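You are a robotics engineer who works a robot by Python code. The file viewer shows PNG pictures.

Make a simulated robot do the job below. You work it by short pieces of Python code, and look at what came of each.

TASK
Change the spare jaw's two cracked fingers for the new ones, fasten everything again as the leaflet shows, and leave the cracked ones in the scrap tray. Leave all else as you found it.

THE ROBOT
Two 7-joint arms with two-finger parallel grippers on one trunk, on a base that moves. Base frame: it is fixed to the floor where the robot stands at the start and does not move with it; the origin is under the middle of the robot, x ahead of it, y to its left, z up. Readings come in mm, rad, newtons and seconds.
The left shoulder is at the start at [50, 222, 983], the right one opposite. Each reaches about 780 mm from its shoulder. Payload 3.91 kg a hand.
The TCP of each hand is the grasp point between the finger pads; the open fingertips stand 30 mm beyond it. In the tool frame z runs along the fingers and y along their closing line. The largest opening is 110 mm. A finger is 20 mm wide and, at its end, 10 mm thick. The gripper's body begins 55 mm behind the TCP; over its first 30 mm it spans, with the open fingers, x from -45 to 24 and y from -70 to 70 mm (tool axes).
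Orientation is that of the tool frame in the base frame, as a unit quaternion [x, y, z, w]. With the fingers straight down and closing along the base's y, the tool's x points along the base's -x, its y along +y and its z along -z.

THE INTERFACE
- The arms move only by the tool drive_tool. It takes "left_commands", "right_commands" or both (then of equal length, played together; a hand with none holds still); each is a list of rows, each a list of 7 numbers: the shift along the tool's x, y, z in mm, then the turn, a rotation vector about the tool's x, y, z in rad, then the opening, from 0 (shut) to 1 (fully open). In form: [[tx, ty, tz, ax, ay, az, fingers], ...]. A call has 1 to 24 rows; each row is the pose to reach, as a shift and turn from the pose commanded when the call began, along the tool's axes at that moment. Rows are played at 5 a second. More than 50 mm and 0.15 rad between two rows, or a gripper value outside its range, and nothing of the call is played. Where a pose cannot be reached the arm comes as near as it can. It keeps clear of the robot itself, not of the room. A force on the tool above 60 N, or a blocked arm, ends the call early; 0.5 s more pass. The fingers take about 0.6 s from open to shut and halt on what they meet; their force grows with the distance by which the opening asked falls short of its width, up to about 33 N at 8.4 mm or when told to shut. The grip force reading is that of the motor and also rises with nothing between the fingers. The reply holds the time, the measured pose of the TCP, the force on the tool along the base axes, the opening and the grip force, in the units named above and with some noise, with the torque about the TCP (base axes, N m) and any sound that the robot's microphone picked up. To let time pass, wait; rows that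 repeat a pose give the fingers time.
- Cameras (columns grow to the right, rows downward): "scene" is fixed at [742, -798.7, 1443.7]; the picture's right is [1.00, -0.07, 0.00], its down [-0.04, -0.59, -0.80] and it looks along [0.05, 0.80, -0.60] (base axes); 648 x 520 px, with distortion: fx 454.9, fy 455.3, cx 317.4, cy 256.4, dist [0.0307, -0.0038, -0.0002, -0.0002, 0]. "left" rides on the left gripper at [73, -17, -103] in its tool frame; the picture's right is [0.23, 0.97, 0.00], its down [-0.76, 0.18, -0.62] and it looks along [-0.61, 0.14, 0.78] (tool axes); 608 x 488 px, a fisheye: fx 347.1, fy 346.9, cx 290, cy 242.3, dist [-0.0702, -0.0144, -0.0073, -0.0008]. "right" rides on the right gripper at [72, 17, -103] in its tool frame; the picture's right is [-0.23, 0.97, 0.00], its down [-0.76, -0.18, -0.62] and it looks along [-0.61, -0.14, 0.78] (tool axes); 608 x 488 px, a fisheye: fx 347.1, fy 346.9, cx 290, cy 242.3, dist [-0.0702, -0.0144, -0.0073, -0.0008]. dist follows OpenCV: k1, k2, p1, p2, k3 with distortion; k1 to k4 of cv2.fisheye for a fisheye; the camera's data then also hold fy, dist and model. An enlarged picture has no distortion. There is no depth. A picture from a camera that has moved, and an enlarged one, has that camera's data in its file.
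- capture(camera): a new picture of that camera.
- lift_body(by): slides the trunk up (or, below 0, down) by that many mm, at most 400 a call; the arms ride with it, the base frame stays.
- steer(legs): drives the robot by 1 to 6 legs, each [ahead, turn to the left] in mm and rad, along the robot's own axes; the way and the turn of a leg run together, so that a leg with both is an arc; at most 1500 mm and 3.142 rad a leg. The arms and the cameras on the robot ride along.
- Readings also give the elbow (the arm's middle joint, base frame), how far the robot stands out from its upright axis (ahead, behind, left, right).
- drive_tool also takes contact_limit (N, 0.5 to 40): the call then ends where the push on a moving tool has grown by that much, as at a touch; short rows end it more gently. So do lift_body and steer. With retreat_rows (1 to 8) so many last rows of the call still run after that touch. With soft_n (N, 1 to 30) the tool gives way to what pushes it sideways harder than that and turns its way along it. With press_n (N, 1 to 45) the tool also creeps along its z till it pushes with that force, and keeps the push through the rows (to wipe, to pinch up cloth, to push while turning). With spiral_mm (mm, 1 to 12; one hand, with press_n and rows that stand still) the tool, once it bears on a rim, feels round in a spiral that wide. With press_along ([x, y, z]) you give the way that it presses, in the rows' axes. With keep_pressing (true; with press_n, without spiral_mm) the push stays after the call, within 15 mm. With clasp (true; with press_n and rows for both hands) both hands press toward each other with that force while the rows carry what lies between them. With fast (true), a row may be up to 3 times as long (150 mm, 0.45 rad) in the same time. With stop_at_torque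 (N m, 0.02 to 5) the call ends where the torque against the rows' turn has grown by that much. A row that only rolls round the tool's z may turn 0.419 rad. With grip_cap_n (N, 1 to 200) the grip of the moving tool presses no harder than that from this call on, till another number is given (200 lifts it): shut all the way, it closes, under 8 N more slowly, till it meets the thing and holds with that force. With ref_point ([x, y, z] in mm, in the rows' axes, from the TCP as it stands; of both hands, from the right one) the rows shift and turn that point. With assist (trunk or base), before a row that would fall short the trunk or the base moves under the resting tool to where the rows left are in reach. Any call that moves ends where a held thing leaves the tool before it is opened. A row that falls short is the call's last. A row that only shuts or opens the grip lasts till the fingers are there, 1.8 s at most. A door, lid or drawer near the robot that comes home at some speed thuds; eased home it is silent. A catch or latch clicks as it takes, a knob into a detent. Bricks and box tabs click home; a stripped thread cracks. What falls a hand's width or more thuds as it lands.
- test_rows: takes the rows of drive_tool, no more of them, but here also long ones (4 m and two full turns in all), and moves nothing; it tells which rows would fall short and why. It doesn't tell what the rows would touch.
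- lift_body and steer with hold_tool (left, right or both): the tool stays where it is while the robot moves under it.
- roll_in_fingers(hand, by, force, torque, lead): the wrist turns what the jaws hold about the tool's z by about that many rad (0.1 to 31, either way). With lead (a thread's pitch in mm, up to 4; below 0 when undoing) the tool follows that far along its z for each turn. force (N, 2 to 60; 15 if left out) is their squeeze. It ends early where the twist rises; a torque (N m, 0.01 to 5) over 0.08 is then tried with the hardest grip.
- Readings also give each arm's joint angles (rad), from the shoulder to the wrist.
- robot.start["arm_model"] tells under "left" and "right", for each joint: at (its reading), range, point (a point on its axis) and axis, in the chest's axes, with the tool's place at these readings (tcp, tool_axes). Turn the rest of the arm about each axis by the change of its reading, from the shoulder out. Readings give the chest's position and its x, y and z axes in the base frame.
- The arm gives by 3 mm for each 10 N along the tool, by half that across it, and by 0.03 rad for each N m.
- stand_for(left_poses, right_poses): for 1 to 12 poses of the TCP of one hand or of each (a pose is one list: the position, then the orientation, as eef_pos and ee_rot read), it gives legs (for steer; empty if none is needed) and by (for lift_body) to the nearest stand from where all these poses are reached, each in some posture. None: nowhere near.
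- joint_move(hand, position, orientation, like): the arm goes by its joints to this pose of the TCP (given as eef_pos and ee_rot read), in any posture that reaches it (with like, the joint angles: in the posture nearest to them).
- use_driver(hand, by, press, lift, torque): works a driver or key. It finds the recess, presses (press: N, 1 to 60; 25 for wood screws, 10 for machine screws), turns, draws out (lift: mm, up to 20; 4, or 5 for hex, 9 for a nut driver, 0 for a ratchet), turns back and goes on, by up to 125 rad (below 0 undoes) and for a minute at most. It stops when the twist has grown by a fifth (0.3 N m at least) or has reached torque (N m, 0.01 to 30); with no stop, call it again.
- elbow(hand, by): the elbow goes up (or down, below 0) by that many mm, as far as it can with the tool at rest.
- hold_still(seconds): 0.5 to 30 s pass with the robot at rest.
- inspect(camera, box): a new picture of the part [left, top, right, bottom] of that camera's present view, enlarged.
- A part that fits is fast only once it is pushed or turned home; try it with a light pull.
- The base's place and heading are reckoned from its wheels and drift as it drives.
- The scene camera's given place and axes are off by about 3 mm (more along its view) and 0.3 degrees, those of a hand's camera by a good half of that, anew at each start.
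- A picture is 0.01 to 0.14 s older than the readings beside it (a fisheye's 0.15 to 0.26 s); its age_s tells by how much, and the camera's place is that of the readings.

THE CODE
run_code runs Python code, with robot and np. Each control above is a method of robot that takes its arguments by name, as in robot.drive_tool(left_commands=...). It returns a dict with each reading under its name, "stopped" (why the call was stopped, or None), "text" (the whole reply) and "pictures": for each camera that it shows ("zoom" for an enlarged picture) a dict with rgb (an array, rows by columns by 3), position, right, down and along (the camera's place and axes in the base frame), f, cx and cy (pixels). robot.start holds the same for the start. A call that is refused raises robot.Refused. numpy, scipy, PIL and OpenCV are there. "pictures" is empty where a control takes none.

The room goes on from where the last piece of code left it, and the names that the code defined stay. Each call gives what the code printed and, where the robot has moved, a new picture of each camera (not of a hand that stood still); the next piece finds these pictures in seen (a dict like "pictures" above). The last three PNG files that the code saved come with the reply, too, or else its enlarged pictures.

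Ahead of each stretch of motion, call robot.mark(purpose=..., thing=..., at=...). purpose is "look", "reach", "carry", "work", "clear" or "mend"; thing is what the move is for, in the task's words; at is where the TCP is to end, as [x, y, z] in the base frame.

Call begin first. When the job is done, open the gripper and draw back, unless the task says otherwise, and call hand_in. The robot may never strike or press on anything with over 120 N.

Request:
begin()

```text
The code runs in /workdir/runs/start0.
time: 0.0
left_eef_pos: [374.8, 151.0, 1107.2]
left_ee_rot: [0.0, 1.0, 0.0, -0.001]
left_force: [-0.3, -0.2, 0.3]
left_ft_torque: [-0.01, 0.0, 0.02]
left_width: 109.9
left_gripper_force: 0.1
left_joint angles: [2.337, 0.574, -1.566, 1.491, -0.918, 2.011, -2.07]
left_elbow: [239.5, 368.0, 1162.6]
right_eef_pos: [379.4, -136.5, 1075.9]
right_ee_rot: [0.0, 1.0, 0.0, -0.001]
right_force: [0.4, 0.5, -0.7]
right_ft_torque: [0.0, 0.0, -0.01]
right_width: 109.9
right_gripper_force: 0.1
right_joint angles: [2.178, 0.569, -1.424, 1.567, -1.012, 2.011, -1.976]
right_elbow: [261.5, -368.1, 1134.5]
trunk travel left (down, up): [-225.0, 257.0]
robot x, y, heading: [1.1, -3.2, -0.003]
stands out: [425.0, 293.0, 429.0, 431.0]
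chest position: [-0.2, 0.3, 982.6]
chest axes: [[1.0, 0.0, 0.0], [0.0, 1.0, 0.0], [0.0, 0.0, 1.0]]
at 0 s; pictures: scene, right, left
```

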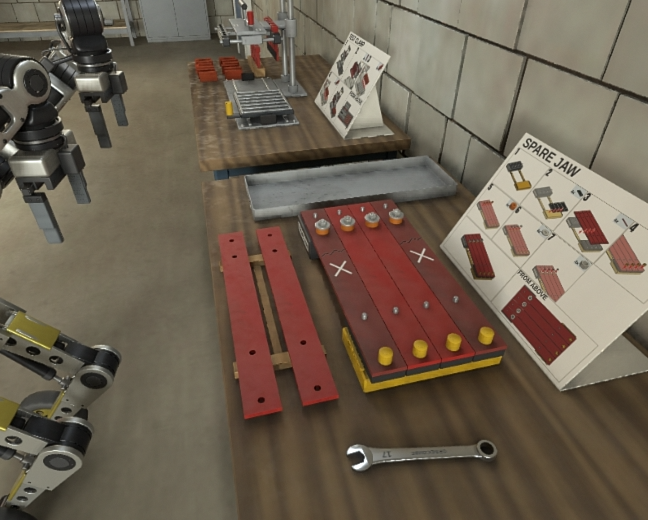

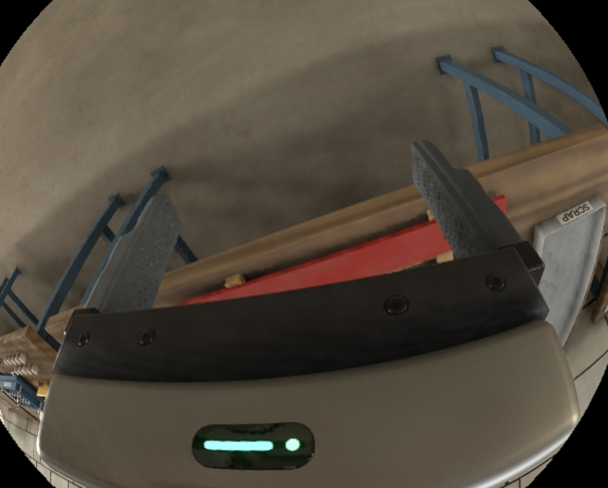

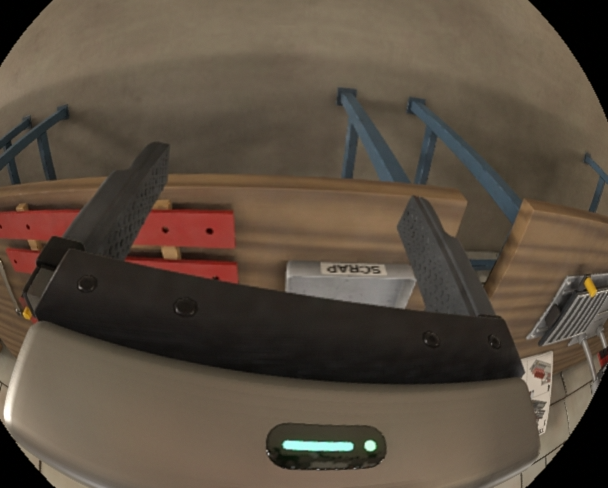

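```python
print(robot.start.keys())
print(robot.start["arm_model"])
from PIL import Image
def zoom(cam, box, name=None):
    r = robot.inspect(camera=cam, box=box)
    p = r["pictures"]["zoom"]
    if name: Image.fromarray(p["rgb"]).save(name)
    return p
p=zoom("scene",[435,125,648,395],"a.png")
print({k:(v if k!='rgb' else v.shape) for k,v in p.items()})
p2=zoom("scene",[280,185,520,405],"b.png")
p3=zoom("scene",[200,215,360,430],"c.png")
```

```text
dict_keys(['stopped', 'text', 'time', 'left_eef_pos', 'left_ee_rot', 'left_force', 'left_ft_torque', 'left_width', 'left_gripper_force', 'left_joint angles', 'left_elbow', 'right_eef_pos', 'right_ee_rot', 'right_force', 'right_ft_torque', 'right_width', 'right_gripper_force', 'right_joint angles', 'right_elbow', 'trunk travel left (down, up)', 'robot x, y, heading', 'stands out', 'chest position', 'chest axes', 'pictures', 'arm_model'])
{'left': {'at': [2.3363, 0.57456, -1.56486, 1.49121, -0.91787, 2.00992, -2.07048], 'range': [[-1.15192, 2.96706], [-0.40143, 2.56563], [-2.56563, 2.56563], [0.03491, 2.51327], [-2.86234, 2.86234], [-2.00713, 2.00713], [-3.00197, 3.00197]], 'point': [[50.0, 157.8, 0.0], [50.0, 222.2, 0.0], [104.0, 270.8, 51.9], [237.9, 367.2, 180.7], [289.4, 306.2, 231.0], [374.5, 150.8, 314.3], [374.5, 150.8, 259.3]], 'axis': [[0.0, -1.0, 0.0], [-0.6929, 0.0, 0.721], [-0.6052, -0.5435, -0.5817], [0.6952, -0.0049, -0.7188], [-0.4346, 0.7936, -0.4258], [0.8771, 0.4803, -0.0002], [-0.0002, 0.0007, 1.0]], 'slides': [False, False, False, False, False, False, False], 'tcp': [374.5, 150.7, 124.3], 'tool_axes': [[-1.0, -0.0013, -0.0002], [-0.0013, 1.0, -0.0007], [0.0002, -0.0007, -1.0]]}, 'right': {'at': [2.17765, 0.5681, -1.42419, 1.56713, -1.01247, 2.00992, -1.97484], 'range': [[-1.15192, 2.96706], [-0.40143, 2.56563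], [-2.56563, 2.56563], [0.03491, 2.51327], [-2.86234, 2.86234], [-2.00713, 2.00713], [-3.00197, 3.00197]], 'point': [[50.0, -157.8, 0.0], [50.0, -222.2, 0.0], [111.8, -270.3, 42.9], [263.1, -365.7, 151.5], [309.8, -299.8, 200.3], [379.6, -136.9, 283.6], [379.6, -136.9, 228.6]], 'axis': [[0.0, -1.0, 0.0], [0.5702, 0.0, -0.8215], [0.6924, -0.5381, 0.4807], [-0.6287, -0.1232, 0.7678], [0.3565, 0.8318, 0.4254], [-0.9192, 0.3937, 0.0005], [-0.0004, 0.0004, -1.0]], 'slides': [False, False, False, False, False, False, False], 'tcp': [379.6, -136.9, 93.6], 'tool_axes': [[-1.0, 0.0006, 0.0004], [0.0006, 1.0, 0.0004], [-0.0004, 0.0004, -1.0]]}}
{'position': array([ 742. , -798.7, 1443.7]), 'right': array([ 0.9979, -0.0651,  0.    ]), 'down': array([-0.0388, -0.594 , -0.8035]), 'along': array([ 0.0523,  0.8018, -0.5953]), 'f': 880.3, 'cx': 13.8, 'cy': 252.8, 'age_s': 0.029, 'rgb': (520, 648, 3)}
at 0 s; pictures: a.png, b.png, c.png
```

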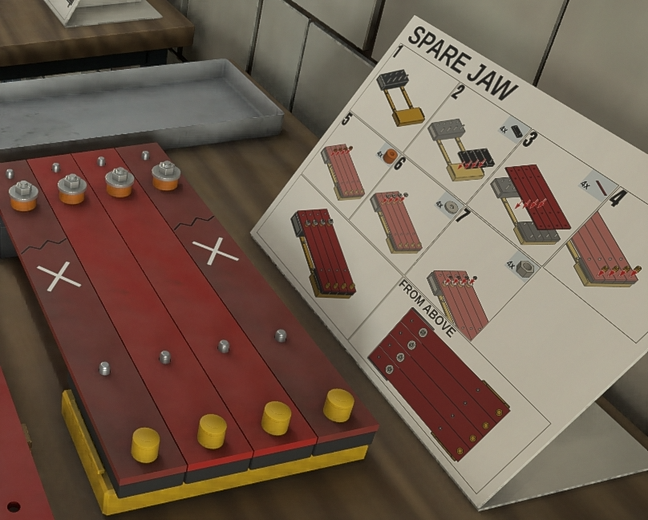

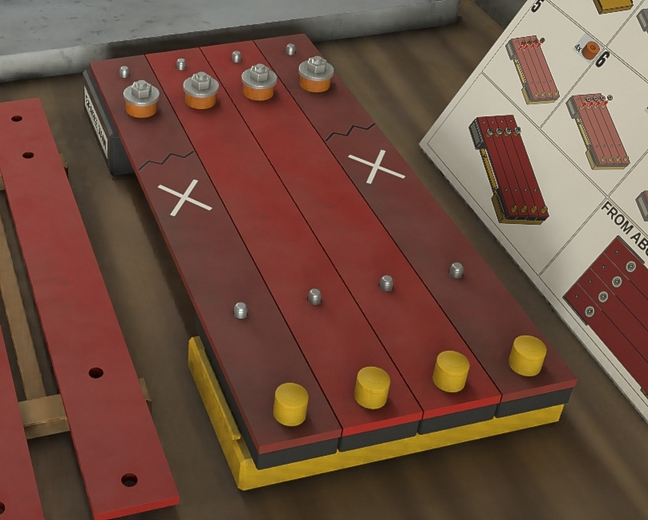

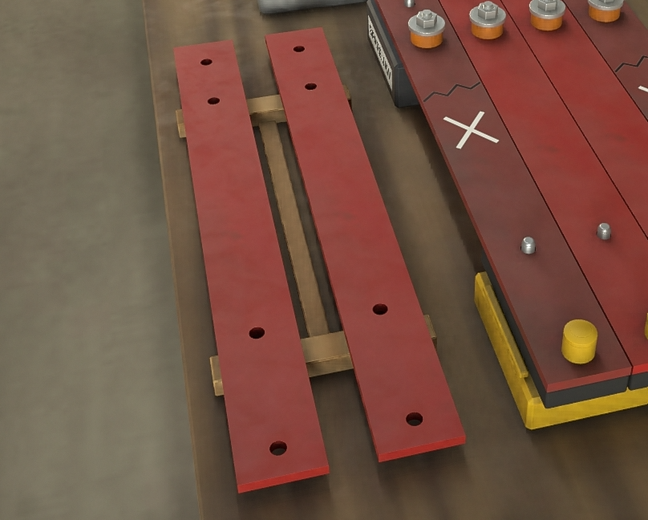

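```python
p=zoom("scene",[495,140,585,215],"a.png")
p=zoom("scene",[560,180,648,285],"b.png")
p=zoom("scene",[460,185,560,280],"c.png")
```

```text
at 0 s; pictures: a.png, b.png, c.png
```

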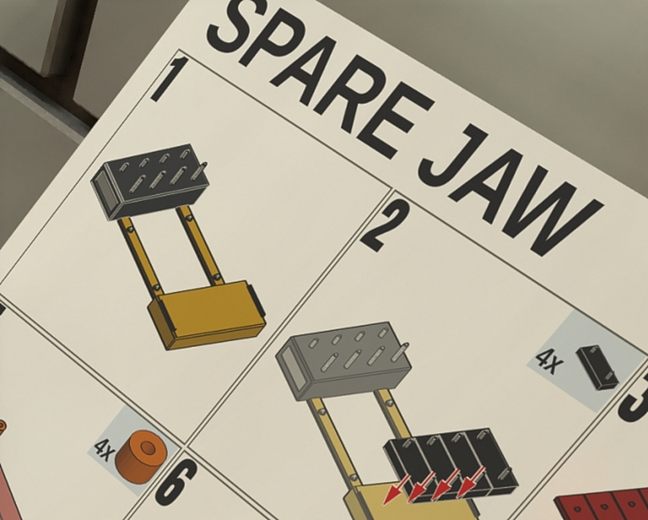

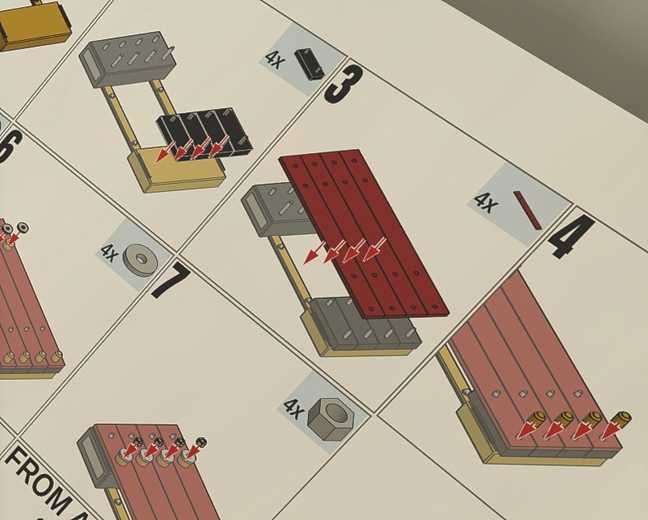

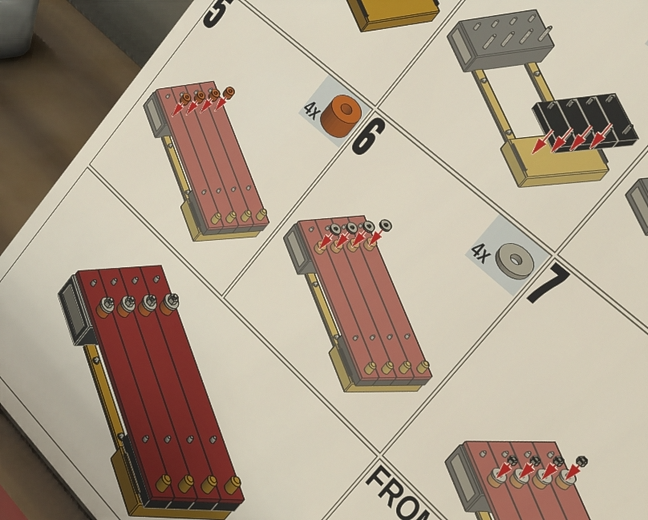

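```python
p=zoom("scene",[510,240,610,320],"a.png")
p=zoom("scene",[490,280,590,370],"b.png")
p=zoom("scene",[305,190,413,255],"c.png")
```

```text
at 0 s; pictures: a.png, b.png, c.png
```

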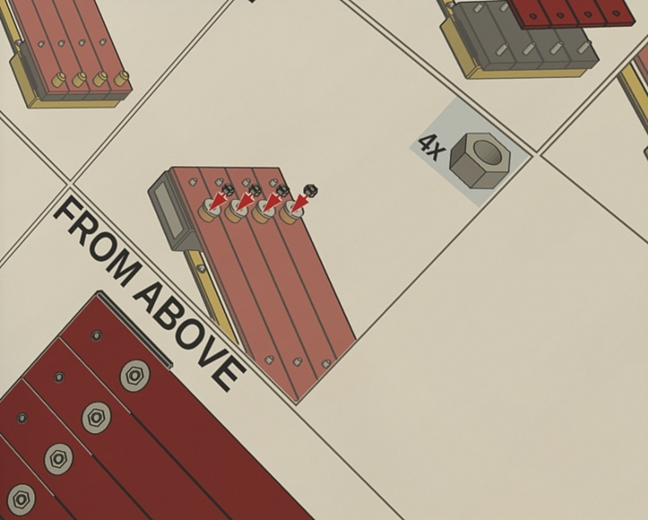

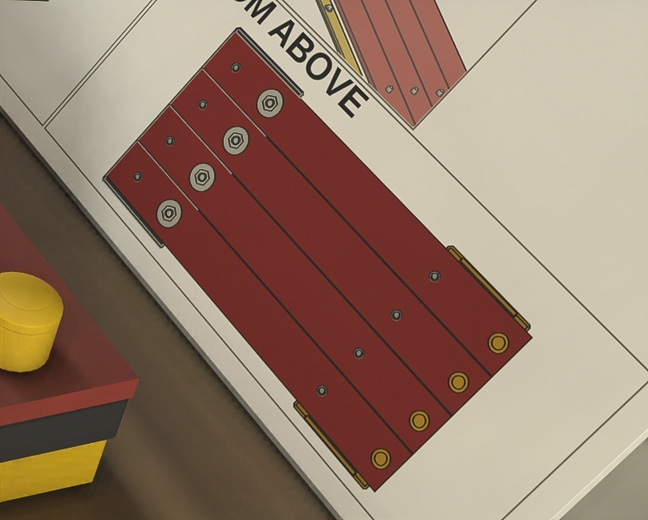

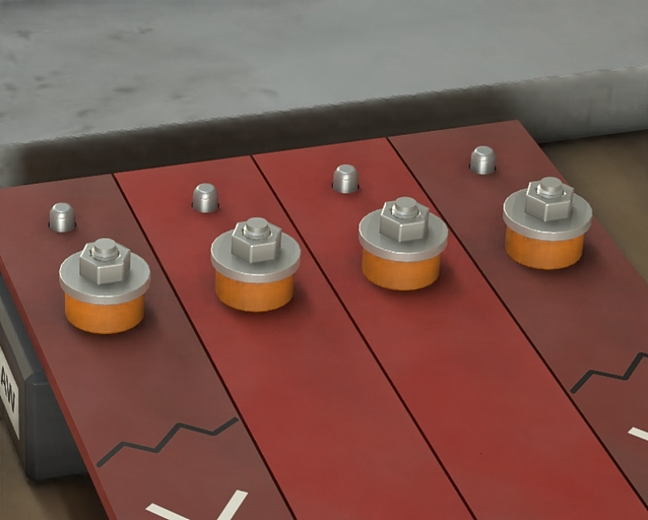

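```python
p=zoom("scene",[340,410,505,500],"a.png")
p=zoom("scene",[335,290,515,400],"b.png")
p=zoom("scene",[235,140,470,235],"c.png")
```

```text
at 0 s; pictures: a.png, b.png, c.png
```

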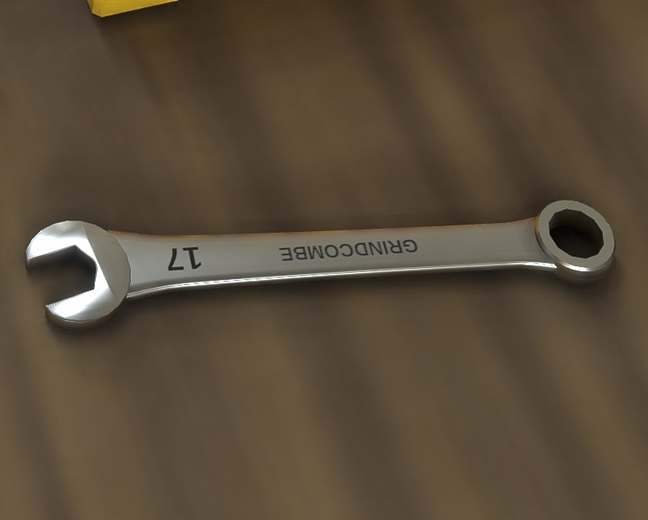

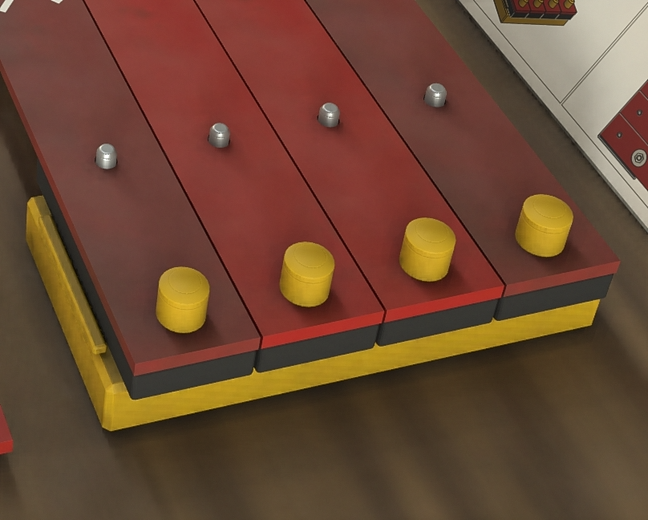

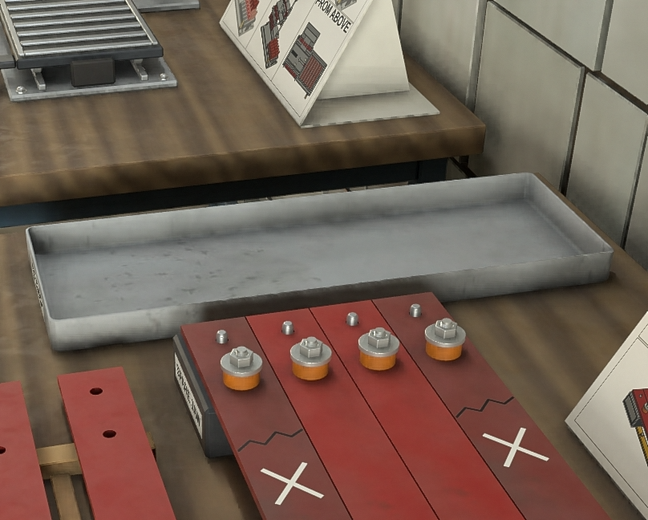

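```python
p=zoom("scene",[180,0,410,160],"a.png")
p=zoom("scene",[305,25,400,145],"b.png")
p=zoom("scene",[290,195,360,265],"c.png")
```

```text
at 0 s; pictures: a.png, b.png, c.png
```

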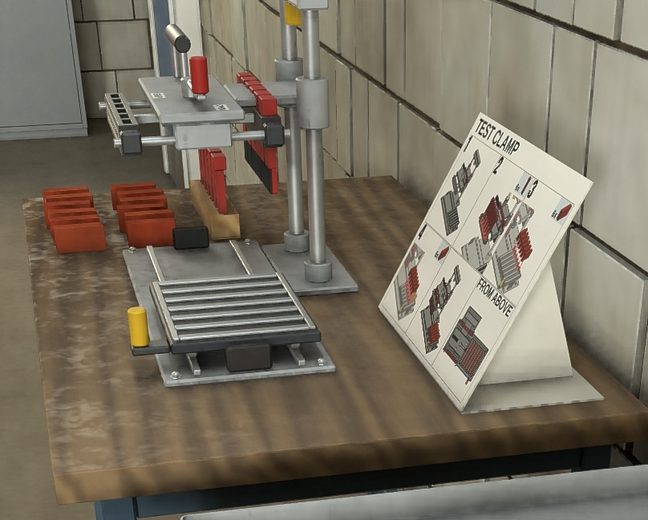

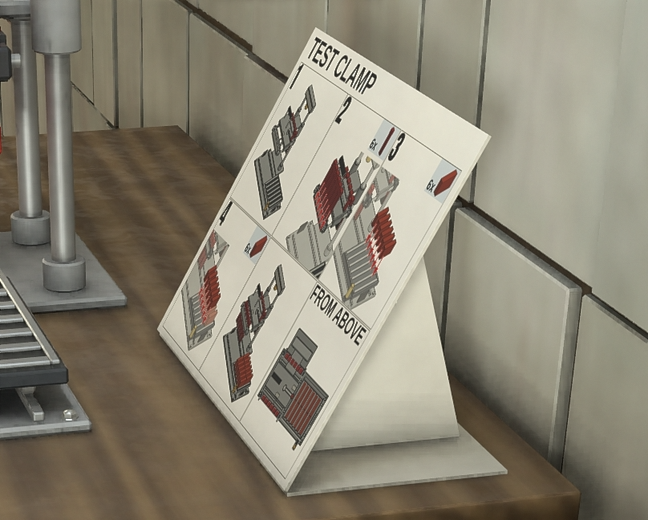

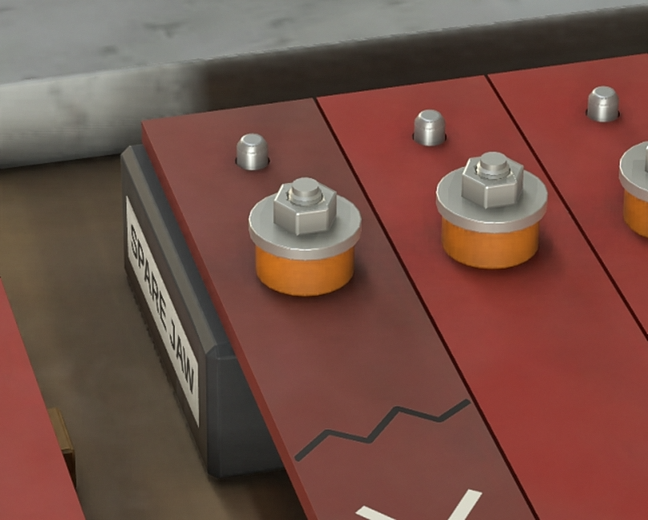

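```python
import cv2, numpy as np
from scipy.spatial.transform import Rotation as R
np.set_printoptions(precision=2, suppress=True, linewidth=150)
S=robot.start["pictures"]
for c in S: print(c,{k:(v if k!='rgb' else v.shape) for k,v in S[c].items()})
def Rc(p): return np.array([p['right'],p['down'],p['along']],float).T
def Kof(p): return np.array([[p['f'],0,p['cx']],[0,p.get('fy',p['f']),p['cy']],[0,0,1.]])
def isfish(p): return 'fish' in str(p.get('model',''))
def ray(p,u,v):
    K=Kof(p); pt=np.array([[[u,v]]],float)
    if 'dist' in p and p['dist'] is not None:
        D=np.array(p['dist'],float)
        n=cv2.fisheye.undistortPoints(pt,K,D)[0,0] if isfish(p) else cv2.undistortPoints(pt,K,D)[0,0]
    else: n=np.array([(u-K[0,2])/K[0,0],(v-K[1,2])/K[1,1]])
    d=Rc(p)@np.array([n[0],n[1],1.]); return np.array(p['position'],float), d/np.linalg.norm(d)
def proj(p,X):
    X=np.atleast_2d(np.array(X,float)); c=(X-np.array(p['position']))@Rc(p); K=Kof(p)
    if 'dist' in p and p['dist'] is not None:
        D=np.array(p['dist'],float)
        if isfish(p): uv=cv2.fisheye.projectPoints(c.reshape(-1,1,3),np.zeros(3),np.zeros(3),K,D)[0]
        else: uv=cv2.projectPoints(c.reshape(-1,1,3),np.zeros(3),np.zeros(3),K,D)[0]
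        return uv.reshape(-1,2)
    return np.c_[K[0,0]*c[:,0]/c[:,2]+K[0,2],K[1,1]*c[:,1]/c[:,2]+K[1,2]]
def onz(p,u,v,z):
    o,d=ray(p,u,v); return o+d*(z-o[2])/d[2]
def tri(*obs):
    A=np.zeros((3,3));b=np.zeros(3);rs=[]
    for p,u,v in obs:
        o,d=ray(p,u,v);M=np.eye(3)-np.outer(d,d);A+=M;b+=M@o;rs.append((o,M))
    X=np.linalg.solve(A,b); return X,[round(float(np.linalg.norm(M@(X-o))),2) for o,M in rs]
zl=zoom("left",[140,190,260,290],"a.png")
zs=zoom("scene",[210,215,300,275],"b.png")
zl2=zoom("left",[270,180,480,330],"c.png")
for q in (zl,zs,zl2): print({k:(v if k!='rgb' else v.shape) for k,v in q.items()})
```

```text
scene {'position': array([ 742. , -798.7, 1443.7]), 'right': array([ 1.  , -0.07,  0.  ]), 'down': array([-0.04, -0.59, -0.8 ]), 'along': array([ 0.05,  0.8 , -0.6 ]), 'f': 454.9, 'cx': 317.4, 'cy': 256.4, 'fy': 455.3, 'dist': array([ 0.03, -0.  , -0.  , -0.  ,  0.  ]), 'model': 'radial', 'age_s': 0.029, 'rgb': (520, 648, 3)}
right {'position': array([ 306.2, -118.5, 1179.8]), 'right': array([0.23, 0.97, 0.  ]), 'down': array([ 0.76, -0.18,  0.62]), 'along': array([ 0.61, -0.14, -0.78]), 'f': 347.1, 'cx': 290.0, 'cy': 242.3, 'fy': 346.9, 'dist': array([-0.07, -0.01, -0.01, -0.  ]), 'model': 'fisheye', 'age_s': 0.216, 'rgb': (488, 608, 3)}
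left {'position': array([ 302.5,  133.5, 1211.7]), 'right': array([-0.23,  0.97, -0.  ]), 'down': array([0.76, 0.18, 0.62]), 'along': array([ 0.61,  0.14, -0.78]), 'f': 347.1, 'cx': 290.0, 'cy': 242.3, 'fy': 346.9, 'dist': array([-0.07, -0.01, -0.01, -0.  ]), 'model': 'fisheye', 'age_s': 0.227, 'rgb': (488, 608, 3)}
{'position': array([ 302.5,  133.5, 1211.7]), 'right': array([-0.23,  0.97, -0.  ]), 'down': array([0.76, 0.18, 0.62]), 'along': array([ 0.61,  0.14, -0.78]), 'f': 1571.4, 'cx': 744.0, 'cy': 315.4, 'age_s': 0.227, 'rgb': (608, 608, 3)}
{'position': array([ 742. , -798.7, 1443.7]), 'right': array([ 1.  , -0.07,  0.  ]), 'down': array([-0.04, -0.59, -0.8 ]), 'along': array([ 0.05,  0.8 , -0.6 ]), 'f': 3279.8, 'cx': 773.1, 'cy': 341.9, 'age_s': 0.029, 'rgb': (520, 648, 3)}
{'position': array([ 302.5,  133.5, 1211.7]), 'right': array([-0.23,  0.97, -0.  ]), 'down': array([0.76, 0.18, 0.62]), 'along': array([ 0.61,  0.14, -0.78]), 'f': 857.0, 'cx': 50.7, 'cy': 264.9, 'age_s': 0.227, 'rgb': (608, 608, 3)}
at 0 s; pictures: a.png, b.png, c.png
```

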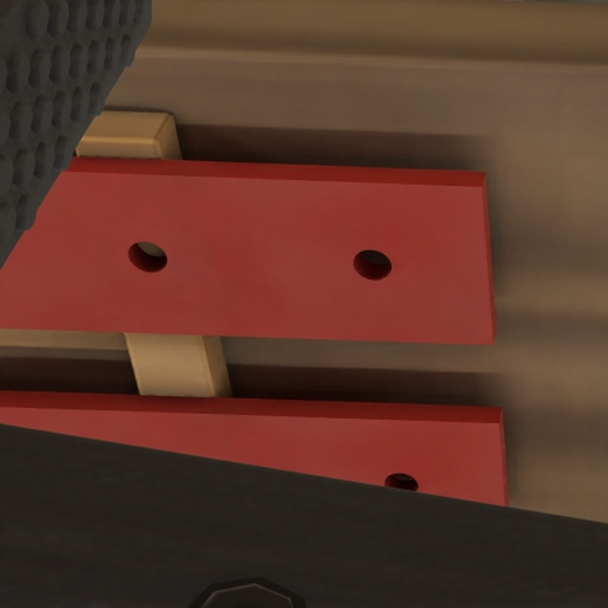

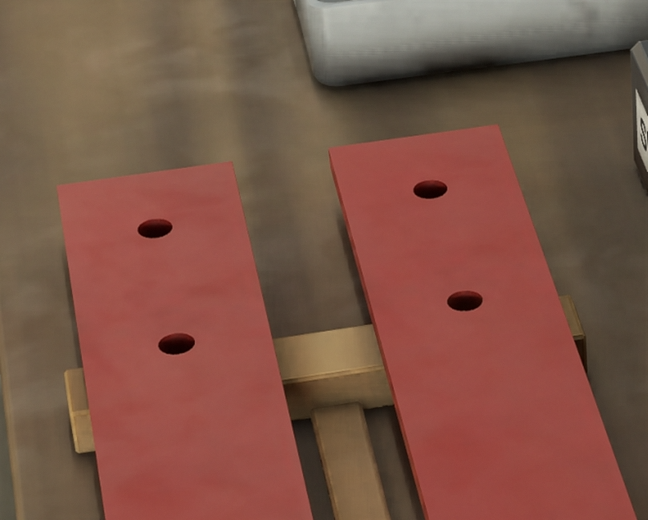

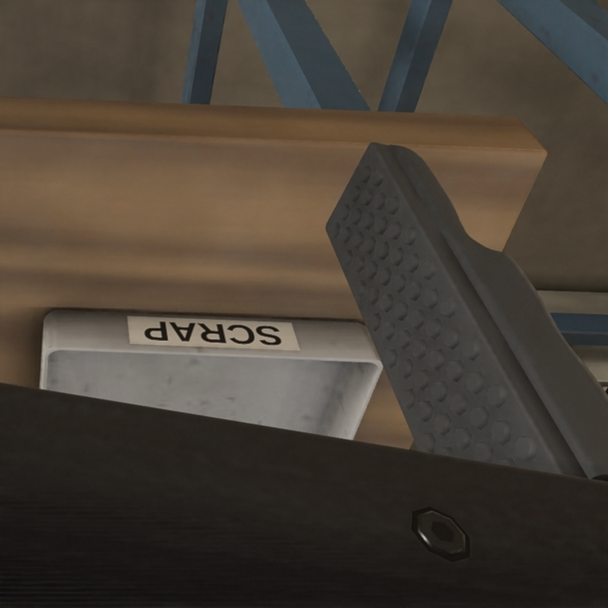

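```python
np.set_printoptions(precision=3, suppress=True, linewidth=150)
for a,b in [((372.5,265),(155,228.5)),((147.5,256.5),(176.5,343.5)),((401,483),(430,189)),((486,186),(58,186)),((494,343),(233,162)),((501,421),(330,150))]:
    print(tri((zl,*a),(zs,*b)))
zt=zoom("scene",[195,165,285,235],"a.png")
zj=zoom("scene",[300,192,408,279],"b.png")
zk=zoom("scene",[345,290,510,400],"c.png")
print({k:(v if k!='rgb' else v.shape) for k,v in zj.items()})
```

```text
(array([598.424,  89.542, 839.167]), [0.65, 0.65])
(array([610.35 ,  24.978, 839.674]), [0.94, 0.94])
(array([687.059, 106.377, 839.252]), [0.79, 0.79])
(array([563.834, 118.615, 837.792]), [0.71, 0.71])
(array([620.868, 128.484, 838.277]), [0.75, 0.75])
(array([652.998, 134.84 , 837.711]), [0.55, 0.55])
{'position': array([ 742. , -798.7, 1443.7]), 'right': array([ 0.998, -0.065,  0.   ]), 'down': array([-0.039, -0.594, -0.803]), 'along': array([ 0.052,  0.802, -0.595]), 'f': 2721.2, 'cx': 105.0, 'cy': 384.7, 'age_s': 0.029, 'rgb': (520, 648, 3)}
at 0 s; pictures: a.png, b.png, c.png
```

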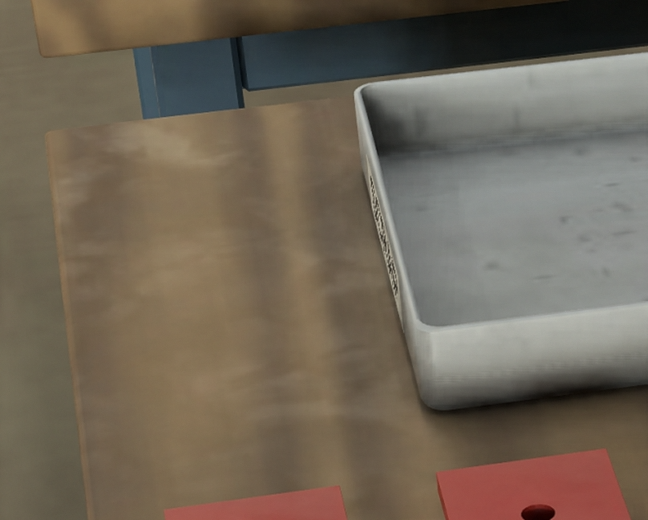

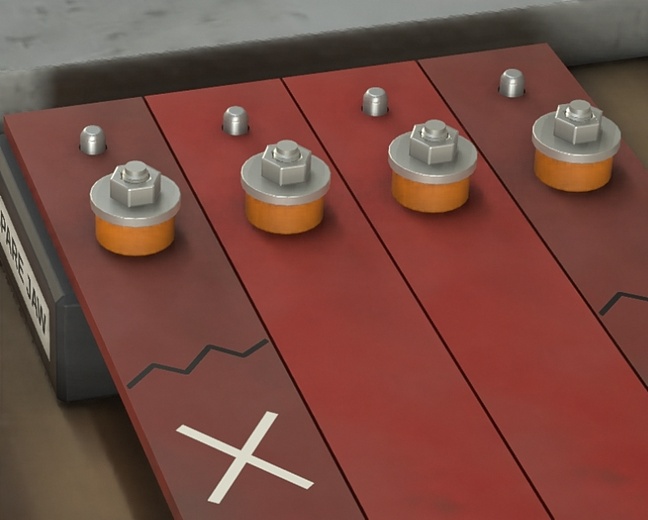

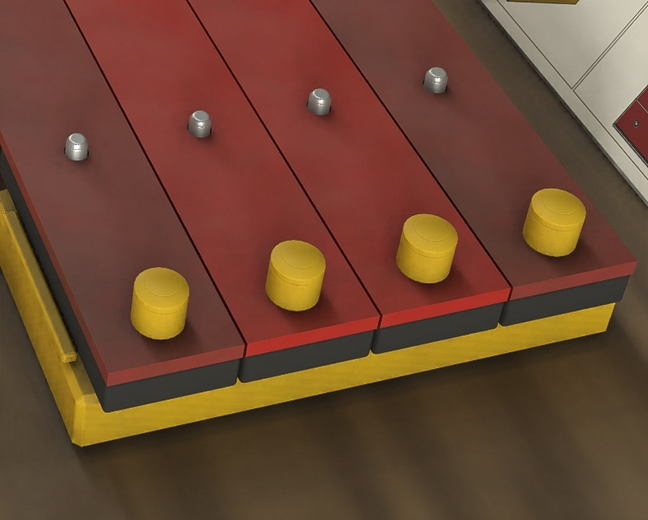

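```python
print('table corner',tri((zt,47,131),(zl2,547,153)))
print('tray rim',tri((zt,425,327),(zl2,44,352)), tri((zt,357,88),(zl2,383,361)))
zn=zoom("scene",[225,335,350,430],"a.png")
zw=zoom("scene",[340,410,505,500],"b.png")
ze=zoom("scene",[330,310,420,400],"c.png")
```

```text
table corner (array([476.334, 449.49 , 810.344]), [0.24, 0.24])
tray rim (array([646.549, 209.515, 851.072]), [0.3, 0.3]) (array([610.437, 408.217, 846.723]), [0.73, 0.73])
at 0 s; pictures: a.png, b.png, c.png
```

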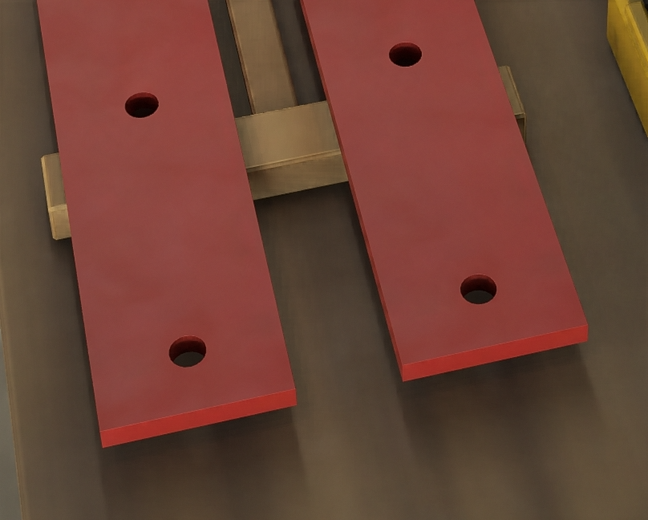

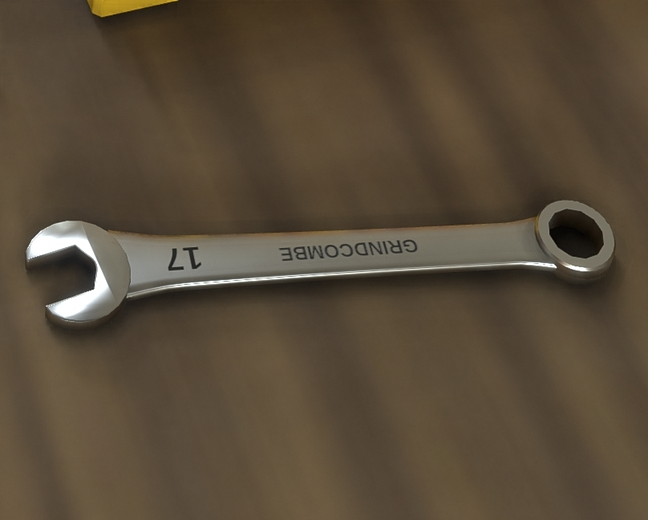

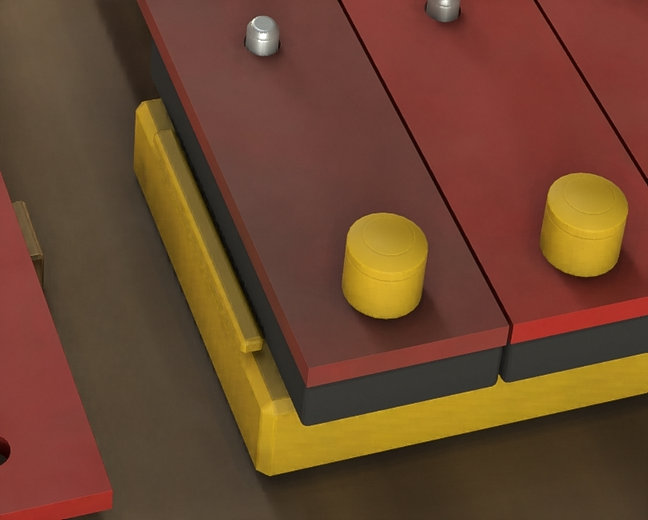

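```python
zf=838.7
A=[onz(zs,155,228.5,zf),onz(zs,176.5,343.5,zf),onz(zn,141.5,105,zf),onz(zn,187.5,351,zf)]
B=[onz(zs,430,189,zf),onz(zs,464.5,300.5,zf),onz(zn,405,54.5,zf),onz(zn,478.5,289,zf)]
for P in (A,B):
    print(np.array(P)); print([np.linalg.norm(p-P[0]) for p in P], np.degrees(np.arctan2(*(P[3]-P[0])[[1,0]])))
cA=[onz(zs,58,186,zf),onz(zs,233,162,zf),onz(zn,101,431,zf),onz(zn,296,389.5,zf)]
cB=[onz(zs,330,150,zf),onz(zs,499,125,zf),onz(zn,402,365,zf),onz(zn,588,324,zf)]
for c in (cA,cB): print(np.array(c), np.linalg.norm(c[0]-c[1]),np.linalg.norm(c[2]-c[3]),np.linalg.norm(c[0]-c[2]))
def height(p,u,v,XY):
    o,d=ray(p,u,v); t=np.dot(XY[:2]-o[:2],d[:2])/np.dot(d[:2],d[:2]); return o+t*d
print('bottom', height(zn,103,447,cA[2]), height(zn,404,381,cB[2]))
print('hole dia', np.linalg.norm(onz(zn,169,352,zf)-onz(zn,206.5,350,zf)),np.linalg.norm(onz(zs,137.5,229,zf)-onz(zs,172.5,228,zf)),np.linalg.norm(onz(zs,158.5,344,zf)-onz(zs,195,343,zf)))
print('rack', onz(zn,53,239,810.5), height(zn,50,207,onz(zn,53,239,810.5)))
for z in (855,860,865,870):
    c=[onz(zj,4,115,z),onz(zj,547,43,z),onz(zk,108,372,z),onz(zk,636,261,z)]
    print(z,np.array(c).round(1).tolist(), np.linalg.norm(c[0]-c[1]),np.linalg.norm(c[2]-c[3]),np.linalg.norm(c[0]-c[2]),np.linalg.norm(c[1]-c[3]))
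print('wrench', onz(zw,575,228,820), onz(zw,72,275,818), np.linalg.norm(onz(zw,549,228,820)-onz(zw,604,231,820)))
print('jaw foot', onz(ze,270,476,810.5))
```

```text
[[ 598.703   91.027  838.7  ]
 [ 610.742   27.361  838.7  ]
 [ 664.177 -255.665  838.7  ]
 [ 682.842 -354.313  838.7  ]]
[np.float64(0.0), np.float64(64.79423971895334), np.float64(352.8200743614566), np.float64(453.21888758697025)] -79.30108458248112
[[ 687.468  108.3    838.7  ]
 [ 699.502   44.374  838.7  ]
 [ 753.223 -238.772  838.7  ]
 [ 772.045 -337.436  838.7  ]]
[np.float64(0.0), np.float64(65.0490078024359), np.float64(353.24599752525233), np.float64(453.688931167084)] -79.25601462068663
[[ 564.521  118.105  838.7  ]
 [ 621.378  128.842  838.7  ]
 [ 658.507 -380.395  838.7  ]
 [ 715.51  -369.979  838.7  ]] 57.86245490425105 57.946727883510185 507.28253093967623
[[ 653.454  134.089  838.7  ]
 [ 710.163  145.936  838.7  ]
 [ 747.314 -363.489  838.7  ]
 [ 804.576 -352.511  838.7  ]] 57.93280885742861 58.30500466781681 506.3531972343326
bottom [ 658.352 -380.426  830.851] [ 747.765 -363.495  830.77 ]
hole dia 11.281275605453727 11.304209328065195 11.23895280188977
rack [ 634.175 -286.792  810.5  ] [ 634.894 -286.642  826.494]
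855 [[763.8, 186.6, 855.0], [1003.1, 232.2, 855.0], [861.5, -327.4, 855.0], [1101.0, -282.5, 855.0]] 243.57336287221156 243.62716372312664 523.244548002663 523.999991898462
860 [[763.6, 178.3, 860.0], [1000.9, 223.5, 860.0], [860.5, -331.4, 860.0], [1097.9, -286.9, 860.0]] 241.5046235918292 241.55796749649906 518.8004801582374 519.5495078497237
865 [[763.4, 169.9, 865.0], [998.6, 214.7, 865.0], [859.5, -335.4, 865.0], [1094.9, -291.3, 865.0]] 239.43588431144687 239.4887712698715 514.356412313812 515.0990238009853
870 [[763.3, 161.5, 870.0], [996.4, 206.0, 870.0], [858.5, -339.4, 870.0], [1091.8, -295.7, 870.0]] 237.36714503106458 237.41957504324395 509.9123444693864 510.6485397522468
wrench [1013.38  -441.983  820.   ] [ 823.95  -446.975  818.   ] 20.173097909215922
jaw foot [ 853.141 -330.04   810.5  ]
at 0 s; pictures: none, as the robot has not moved
```

```python
zt0=873.3
c=[onz(zj,4,115,zt0),onz(zj,547,43,zt0),onz(zk,108,372,zt0),onz(zk,636,261,zt0)]
print(np.array(c))
ex=(c[1]-c[0]+c[3]-c[2]);ex/=np.linalg.norm(ex); ey=(c[0]-c[2]+c[1]-c[3]);ey/=np.linalg.norm(ey)
print(ex,ey,np.degrees(np.arctan2(ex[1],ex[0])),np.degrees(np.arctan2(ey[1],ey[0])))
O=c[0]
def loc(X): return np.array([(X-O)@ex,(X-O)@ey,X[2]])
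print('pins back',[loc(onz(zj,*uv,zt0)) for uv in [(93,147),(236,128),(375,109),(511.5,90)]])
print('pins front',[loc(onz(zk,*uv,zt0)) for uv in [(77,152),(200,129.5),(319.5,107),(435.5,85.5)]])
z1=zoom("scene",[305,200,345,240],"a.png")
z2=zoom("scene",[378,195,418,235],"b.png")
z3=zoom("scene",[460,310,515,365],"c.png")
for q in (z1,z2,z3): print(q['f'],q['cx'],q['cy'])
print('pad bottom', height(ze,304,424,c[2]), 'finger bottom',height(ze,308,387,c[2]))
```

```text
[[ 763.136  156.001  873.3  ]
 [ 994.962  200.199  873.3  ]
 [ 857.818 -342.059  873.3  ]
 [1089.832 -298.57   873.3  ]]
[0.983 0.186 0.   ] [-0.187  0.982  0.   ] 10.705165921960049 100.76658808371384
pins back [array([ 28.944, -33.061, 873.3  ]), array([ 88.412, -33.361, 873.3  ]), array([147.599, -33.258, 873.3  ]), array([207.093, -32.895, 873.3  ])]
pins front [array([  29.513, -386.445,  873.3  ]), array([  88.932, -386.663,  873.3  ]), array([ 148.527, -386.48 ,  873.3  ]), array([ 207.965, -386.514,  873.3  ])]
5923.6 225.2 732.9
5923.6 -723.9 797.4
4317.6 -1282.1 -505.9
pad bottom [ 858.286 -342.178  849.067] finger bottom [ 858.26  -342.171  864.824]
at 0 s; pictures: a.png, b.png, c.png
```

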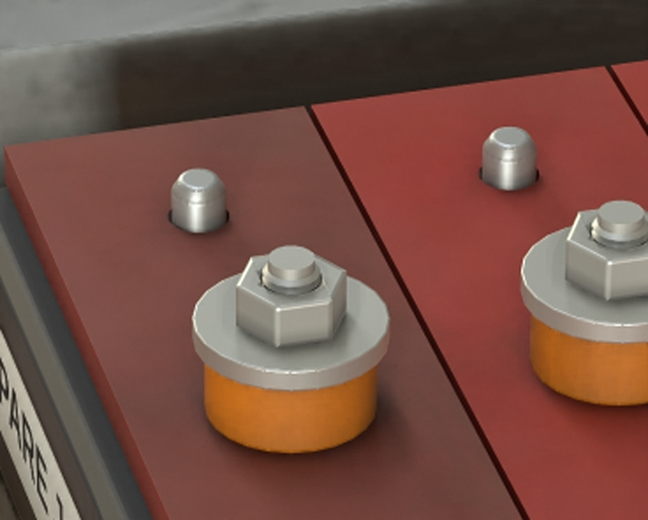

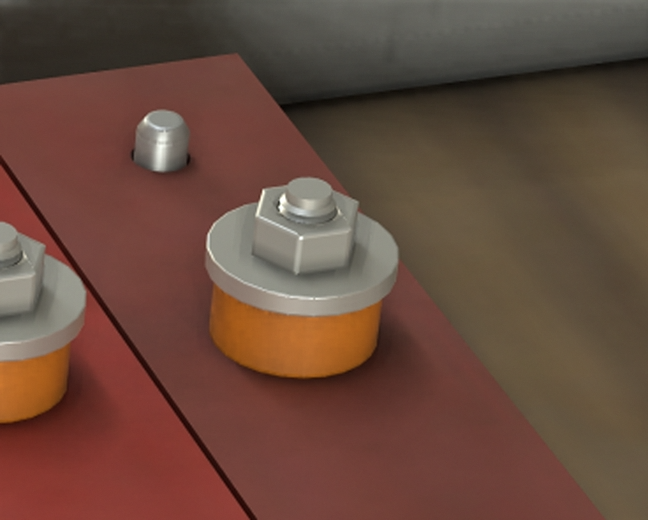

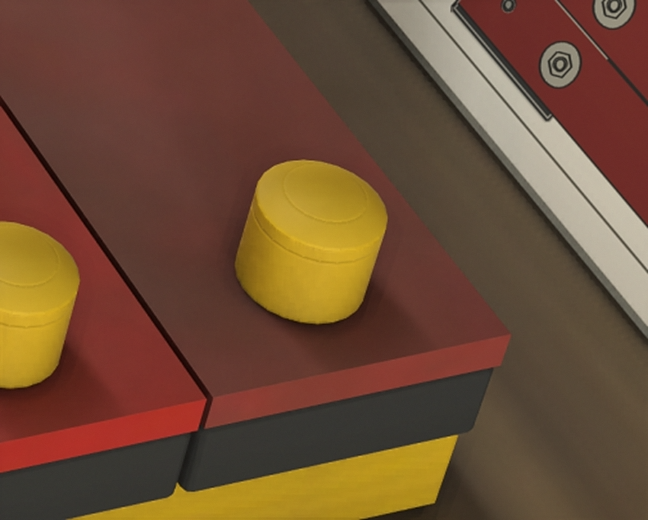

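```python
def W(a,b,z): 
    X=O+a*ex+b*ey; X=X.copy(); X[2]=z; return X
st1=W(29.05,-98,zt0); st4=W(207.3,-98,zt0); cp1=W(29.6,-486.6,zt0); cp4=W(208.1,-486.6,zt0)
print(st1,st4,cp1,cp4)
def rad(p,uvl,uvr,XY):
    a=height(p,*uvl,XY);b=height(p,*uvr,XY); return np.linalg.norm(a-b),(a+b)/2
print('stud top',height(z1,292,261,st1), height(z2,309,192,st4))
print('stud flat',rad(z1,(269,261),(315,261),st1),'stud',rad(z1,(263,275),(321,275),st1))
print('washer top',rad(z1,(193,320),(390,316),st1))
print('spacer bottom',rad(z1,(205,405),(377,402),st1))
# nut corners on top
for z in (900,902,904):
    print(z,[ (onz(z1,*uv,z)-st1)[:2].round(1).tolist() for uv in [(237,286),(277,311),(331,304),(347,270),(252,258)]])
print('pin top',height(z1,199,178,W(28.95,-33.1,0)), rad(z1,(171,205),(227,205),W(28.95,-33.1,0)))
print('cap bottom',rad(z3,(236,262),(365,282),cp4),'cap top',rad(z3,(256,195),(387,218),cp4), height(z3,325,194,cp4))
def circ(C,r,n=60): t=np.linspace(0,2*np.pi,n); return np.c_[C[0]+r*np.cos(t),C[1]+r*np.sin(t),np.full(n,C[2])]
def draw(p,curves,name,scale=1):
    im=np.ascontiguousarray(p['rgb']).copy()
    if scale!=1: im=cv2.resize(im,None,fx=scale,fy=scale,interpolation=cv2.INTER_CUBIC)
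    for cv_ in curves:
        uv=(proj(p,cv_)+0.5)*scale-0.5
        if len(uv)==1: cv2.drawMarker(im,tuple(int(round(x)) for x in uv[0]),(0,255,0),cv2.MARKER_CROSS,9,1)
        else: cv2.polylines(im,[np.round(uv*16).astype(np.int32)],False,(0,255,0),1,cv2.LINE_AA,4)
    Image.fromarray(im).save(name)
def at(X,z): return np.array([X[0],X[1],z],float)
draw(z1,[circ(at(st1,zt0),15),circ(at(st1,zt0+16),17),circ(at(st1,zt0+20),17),circ(at(st1,zt0+28),9.8)],'a.png')
draw(z3,[circ(at(cp4,zt0),11),circ(at(cp4,zt0+20),11)],'b.png')
```

```text
[809.987  65.122 873.3  ] [985.135  98.233 873.3  ] [ 883.121 -316.535  873.3  ] [1058.515 -283.378  873.3  ]
stud top [809.858  65.132 902.738] [984.687  98.354 902.846]
stud flat (np.float64(7.906502451814145), array([809.856,  65.114, 902.749])) stud (np.float64(9.985454160064927), array([809.874,  65.102, 899.923]))
washer top (np.float64(34.08874782378424), array([809.814,  64.8  , 891.359]))
spacer bottom (np.float64(30.068984723758813), array([809.851,  64.871, 873.632]))
900 [[-9.8, -3.1], [-3.5, -11.5], [5.8, -9.8], [9.5, 0.9], [-6.6, 5.8]]
902 [[-10.0, -6.2], [-3.8, -14.6], [5.6, -13.0], [9.2, -2.3], [-6.8, 2.6]]
904 [[-10.2, -9.4], [-4.0, -17.7], [5.3, -16.1], [8.9, -5.5], [-7.1, -0.6]]
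pin top [797.716 128.864 881.33 ] (np.float64(10.255592107290928), array([797.699, 128.837, 875.593]))
cap bottom (np.float64(21.97808817403498), array([1057.794, -283.156,  875.046])) cap top (np.float64(21.96623641663035), array([1057.857, -283.198,  891.615])) [1057.967 -283.042  894.532]
at 0 s; pictures: a.png, b.png
```

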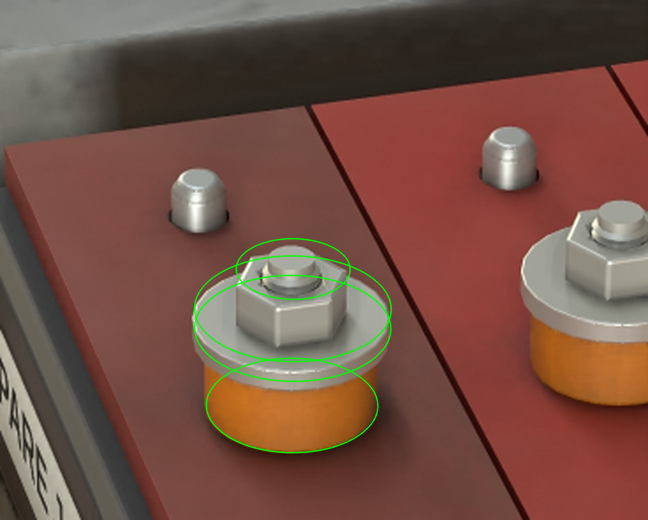

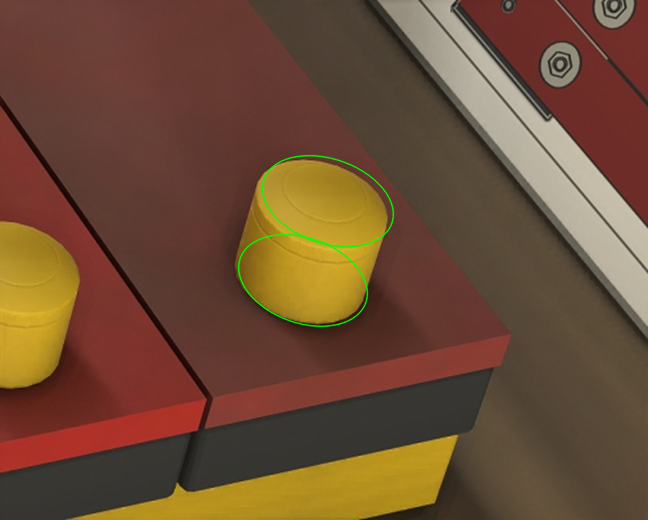

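```python
q1=zoom("scene",[0,270,250,520],"a.png")
q2=zoom("scene",[0,0,200,260],"b.png")
q3=zoom("right",[400,20,608,228],"c.png")
s=S['scene']
print('tray rim',[loc(onz(s,*uv,849)).round(0) for uv in [(245,176),(254,208),(427,155),(457,183)]])
print('table edge',[loc(onz(s,*uv,810.5)).round(0) for uv in [(201.5,183),(238,519),(460,183)]])
print('leaflet',[loc(onz(s,*uv,810.5)).round(0) for uv in [(440,246),(560,390),(647,371)]])
print('new',[loc(p).round(1) for p in A+B])
print('wrench',loc(onz(zw,575,228,820)),loc(onz(zw,72,275,818)))
print('robot',loc(np.array([0,0,0.])))
Qd=lambda yaw:(R.from_euler('z',yaw)*R.from_quat([0,1,0,0])).as_quat().tolist()
yaw0=np.arctan2(ex[1],ex[0])
print(robot.stand_for(left_poses=[list(at(st1,920))+Qd(yaw0),list(at(st4,920))+Qd(yaw0)],right_poses=[list(at(cp1,900))+Qd(yaw0),list(at(cp4,900))+Qd(yaw0)]))
```

```text
tray rim [array([-103.,  271.,  849.]), array([-103.,   85.,  849.]), array([466., 272., 849.]), array([466.,  79., 849.])]
table edge [array([-228.,  335.,  810.]), array([-229., -638.,  810.]), array([517., 142., 810.])]
leaflet [array([ 311., -140.,  810.]), array([ 313., -568.,  810.]), array([ 483., -570.,  810.])]
new [array([-173.6,  -33.1,  838.7]), array([-173.6,  -97.9,  838.7]), array([-173.7, -385.9,  838.7]), array([-173.7, -486.3,  838.7]), array([-83.2, -32.7, 838.7]), array([-83.3, -97.8, 838.7]), array([ -83.1, -386. ,  838.7]), array([ -82.9, -486.4,  838.7])]
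wrench [ 134.811 -634.205  820.   ] [ -52.25  -603.722  818.   ]
robot [-778.832  -10.694    0.   ]
{'stopped': None, 'text': 'legs: [[0.0, -0.321], [474.3, 0.0], [0.0, 0.583]]\nby: 100.0', 'legs': [[0.0, -0.321], [474.3, 0.0], [0.0, 0.583]], 'by': 100.0, 'pictures': {}}
at 0 s; pictures: scene, a.png, b.png, c.png
```

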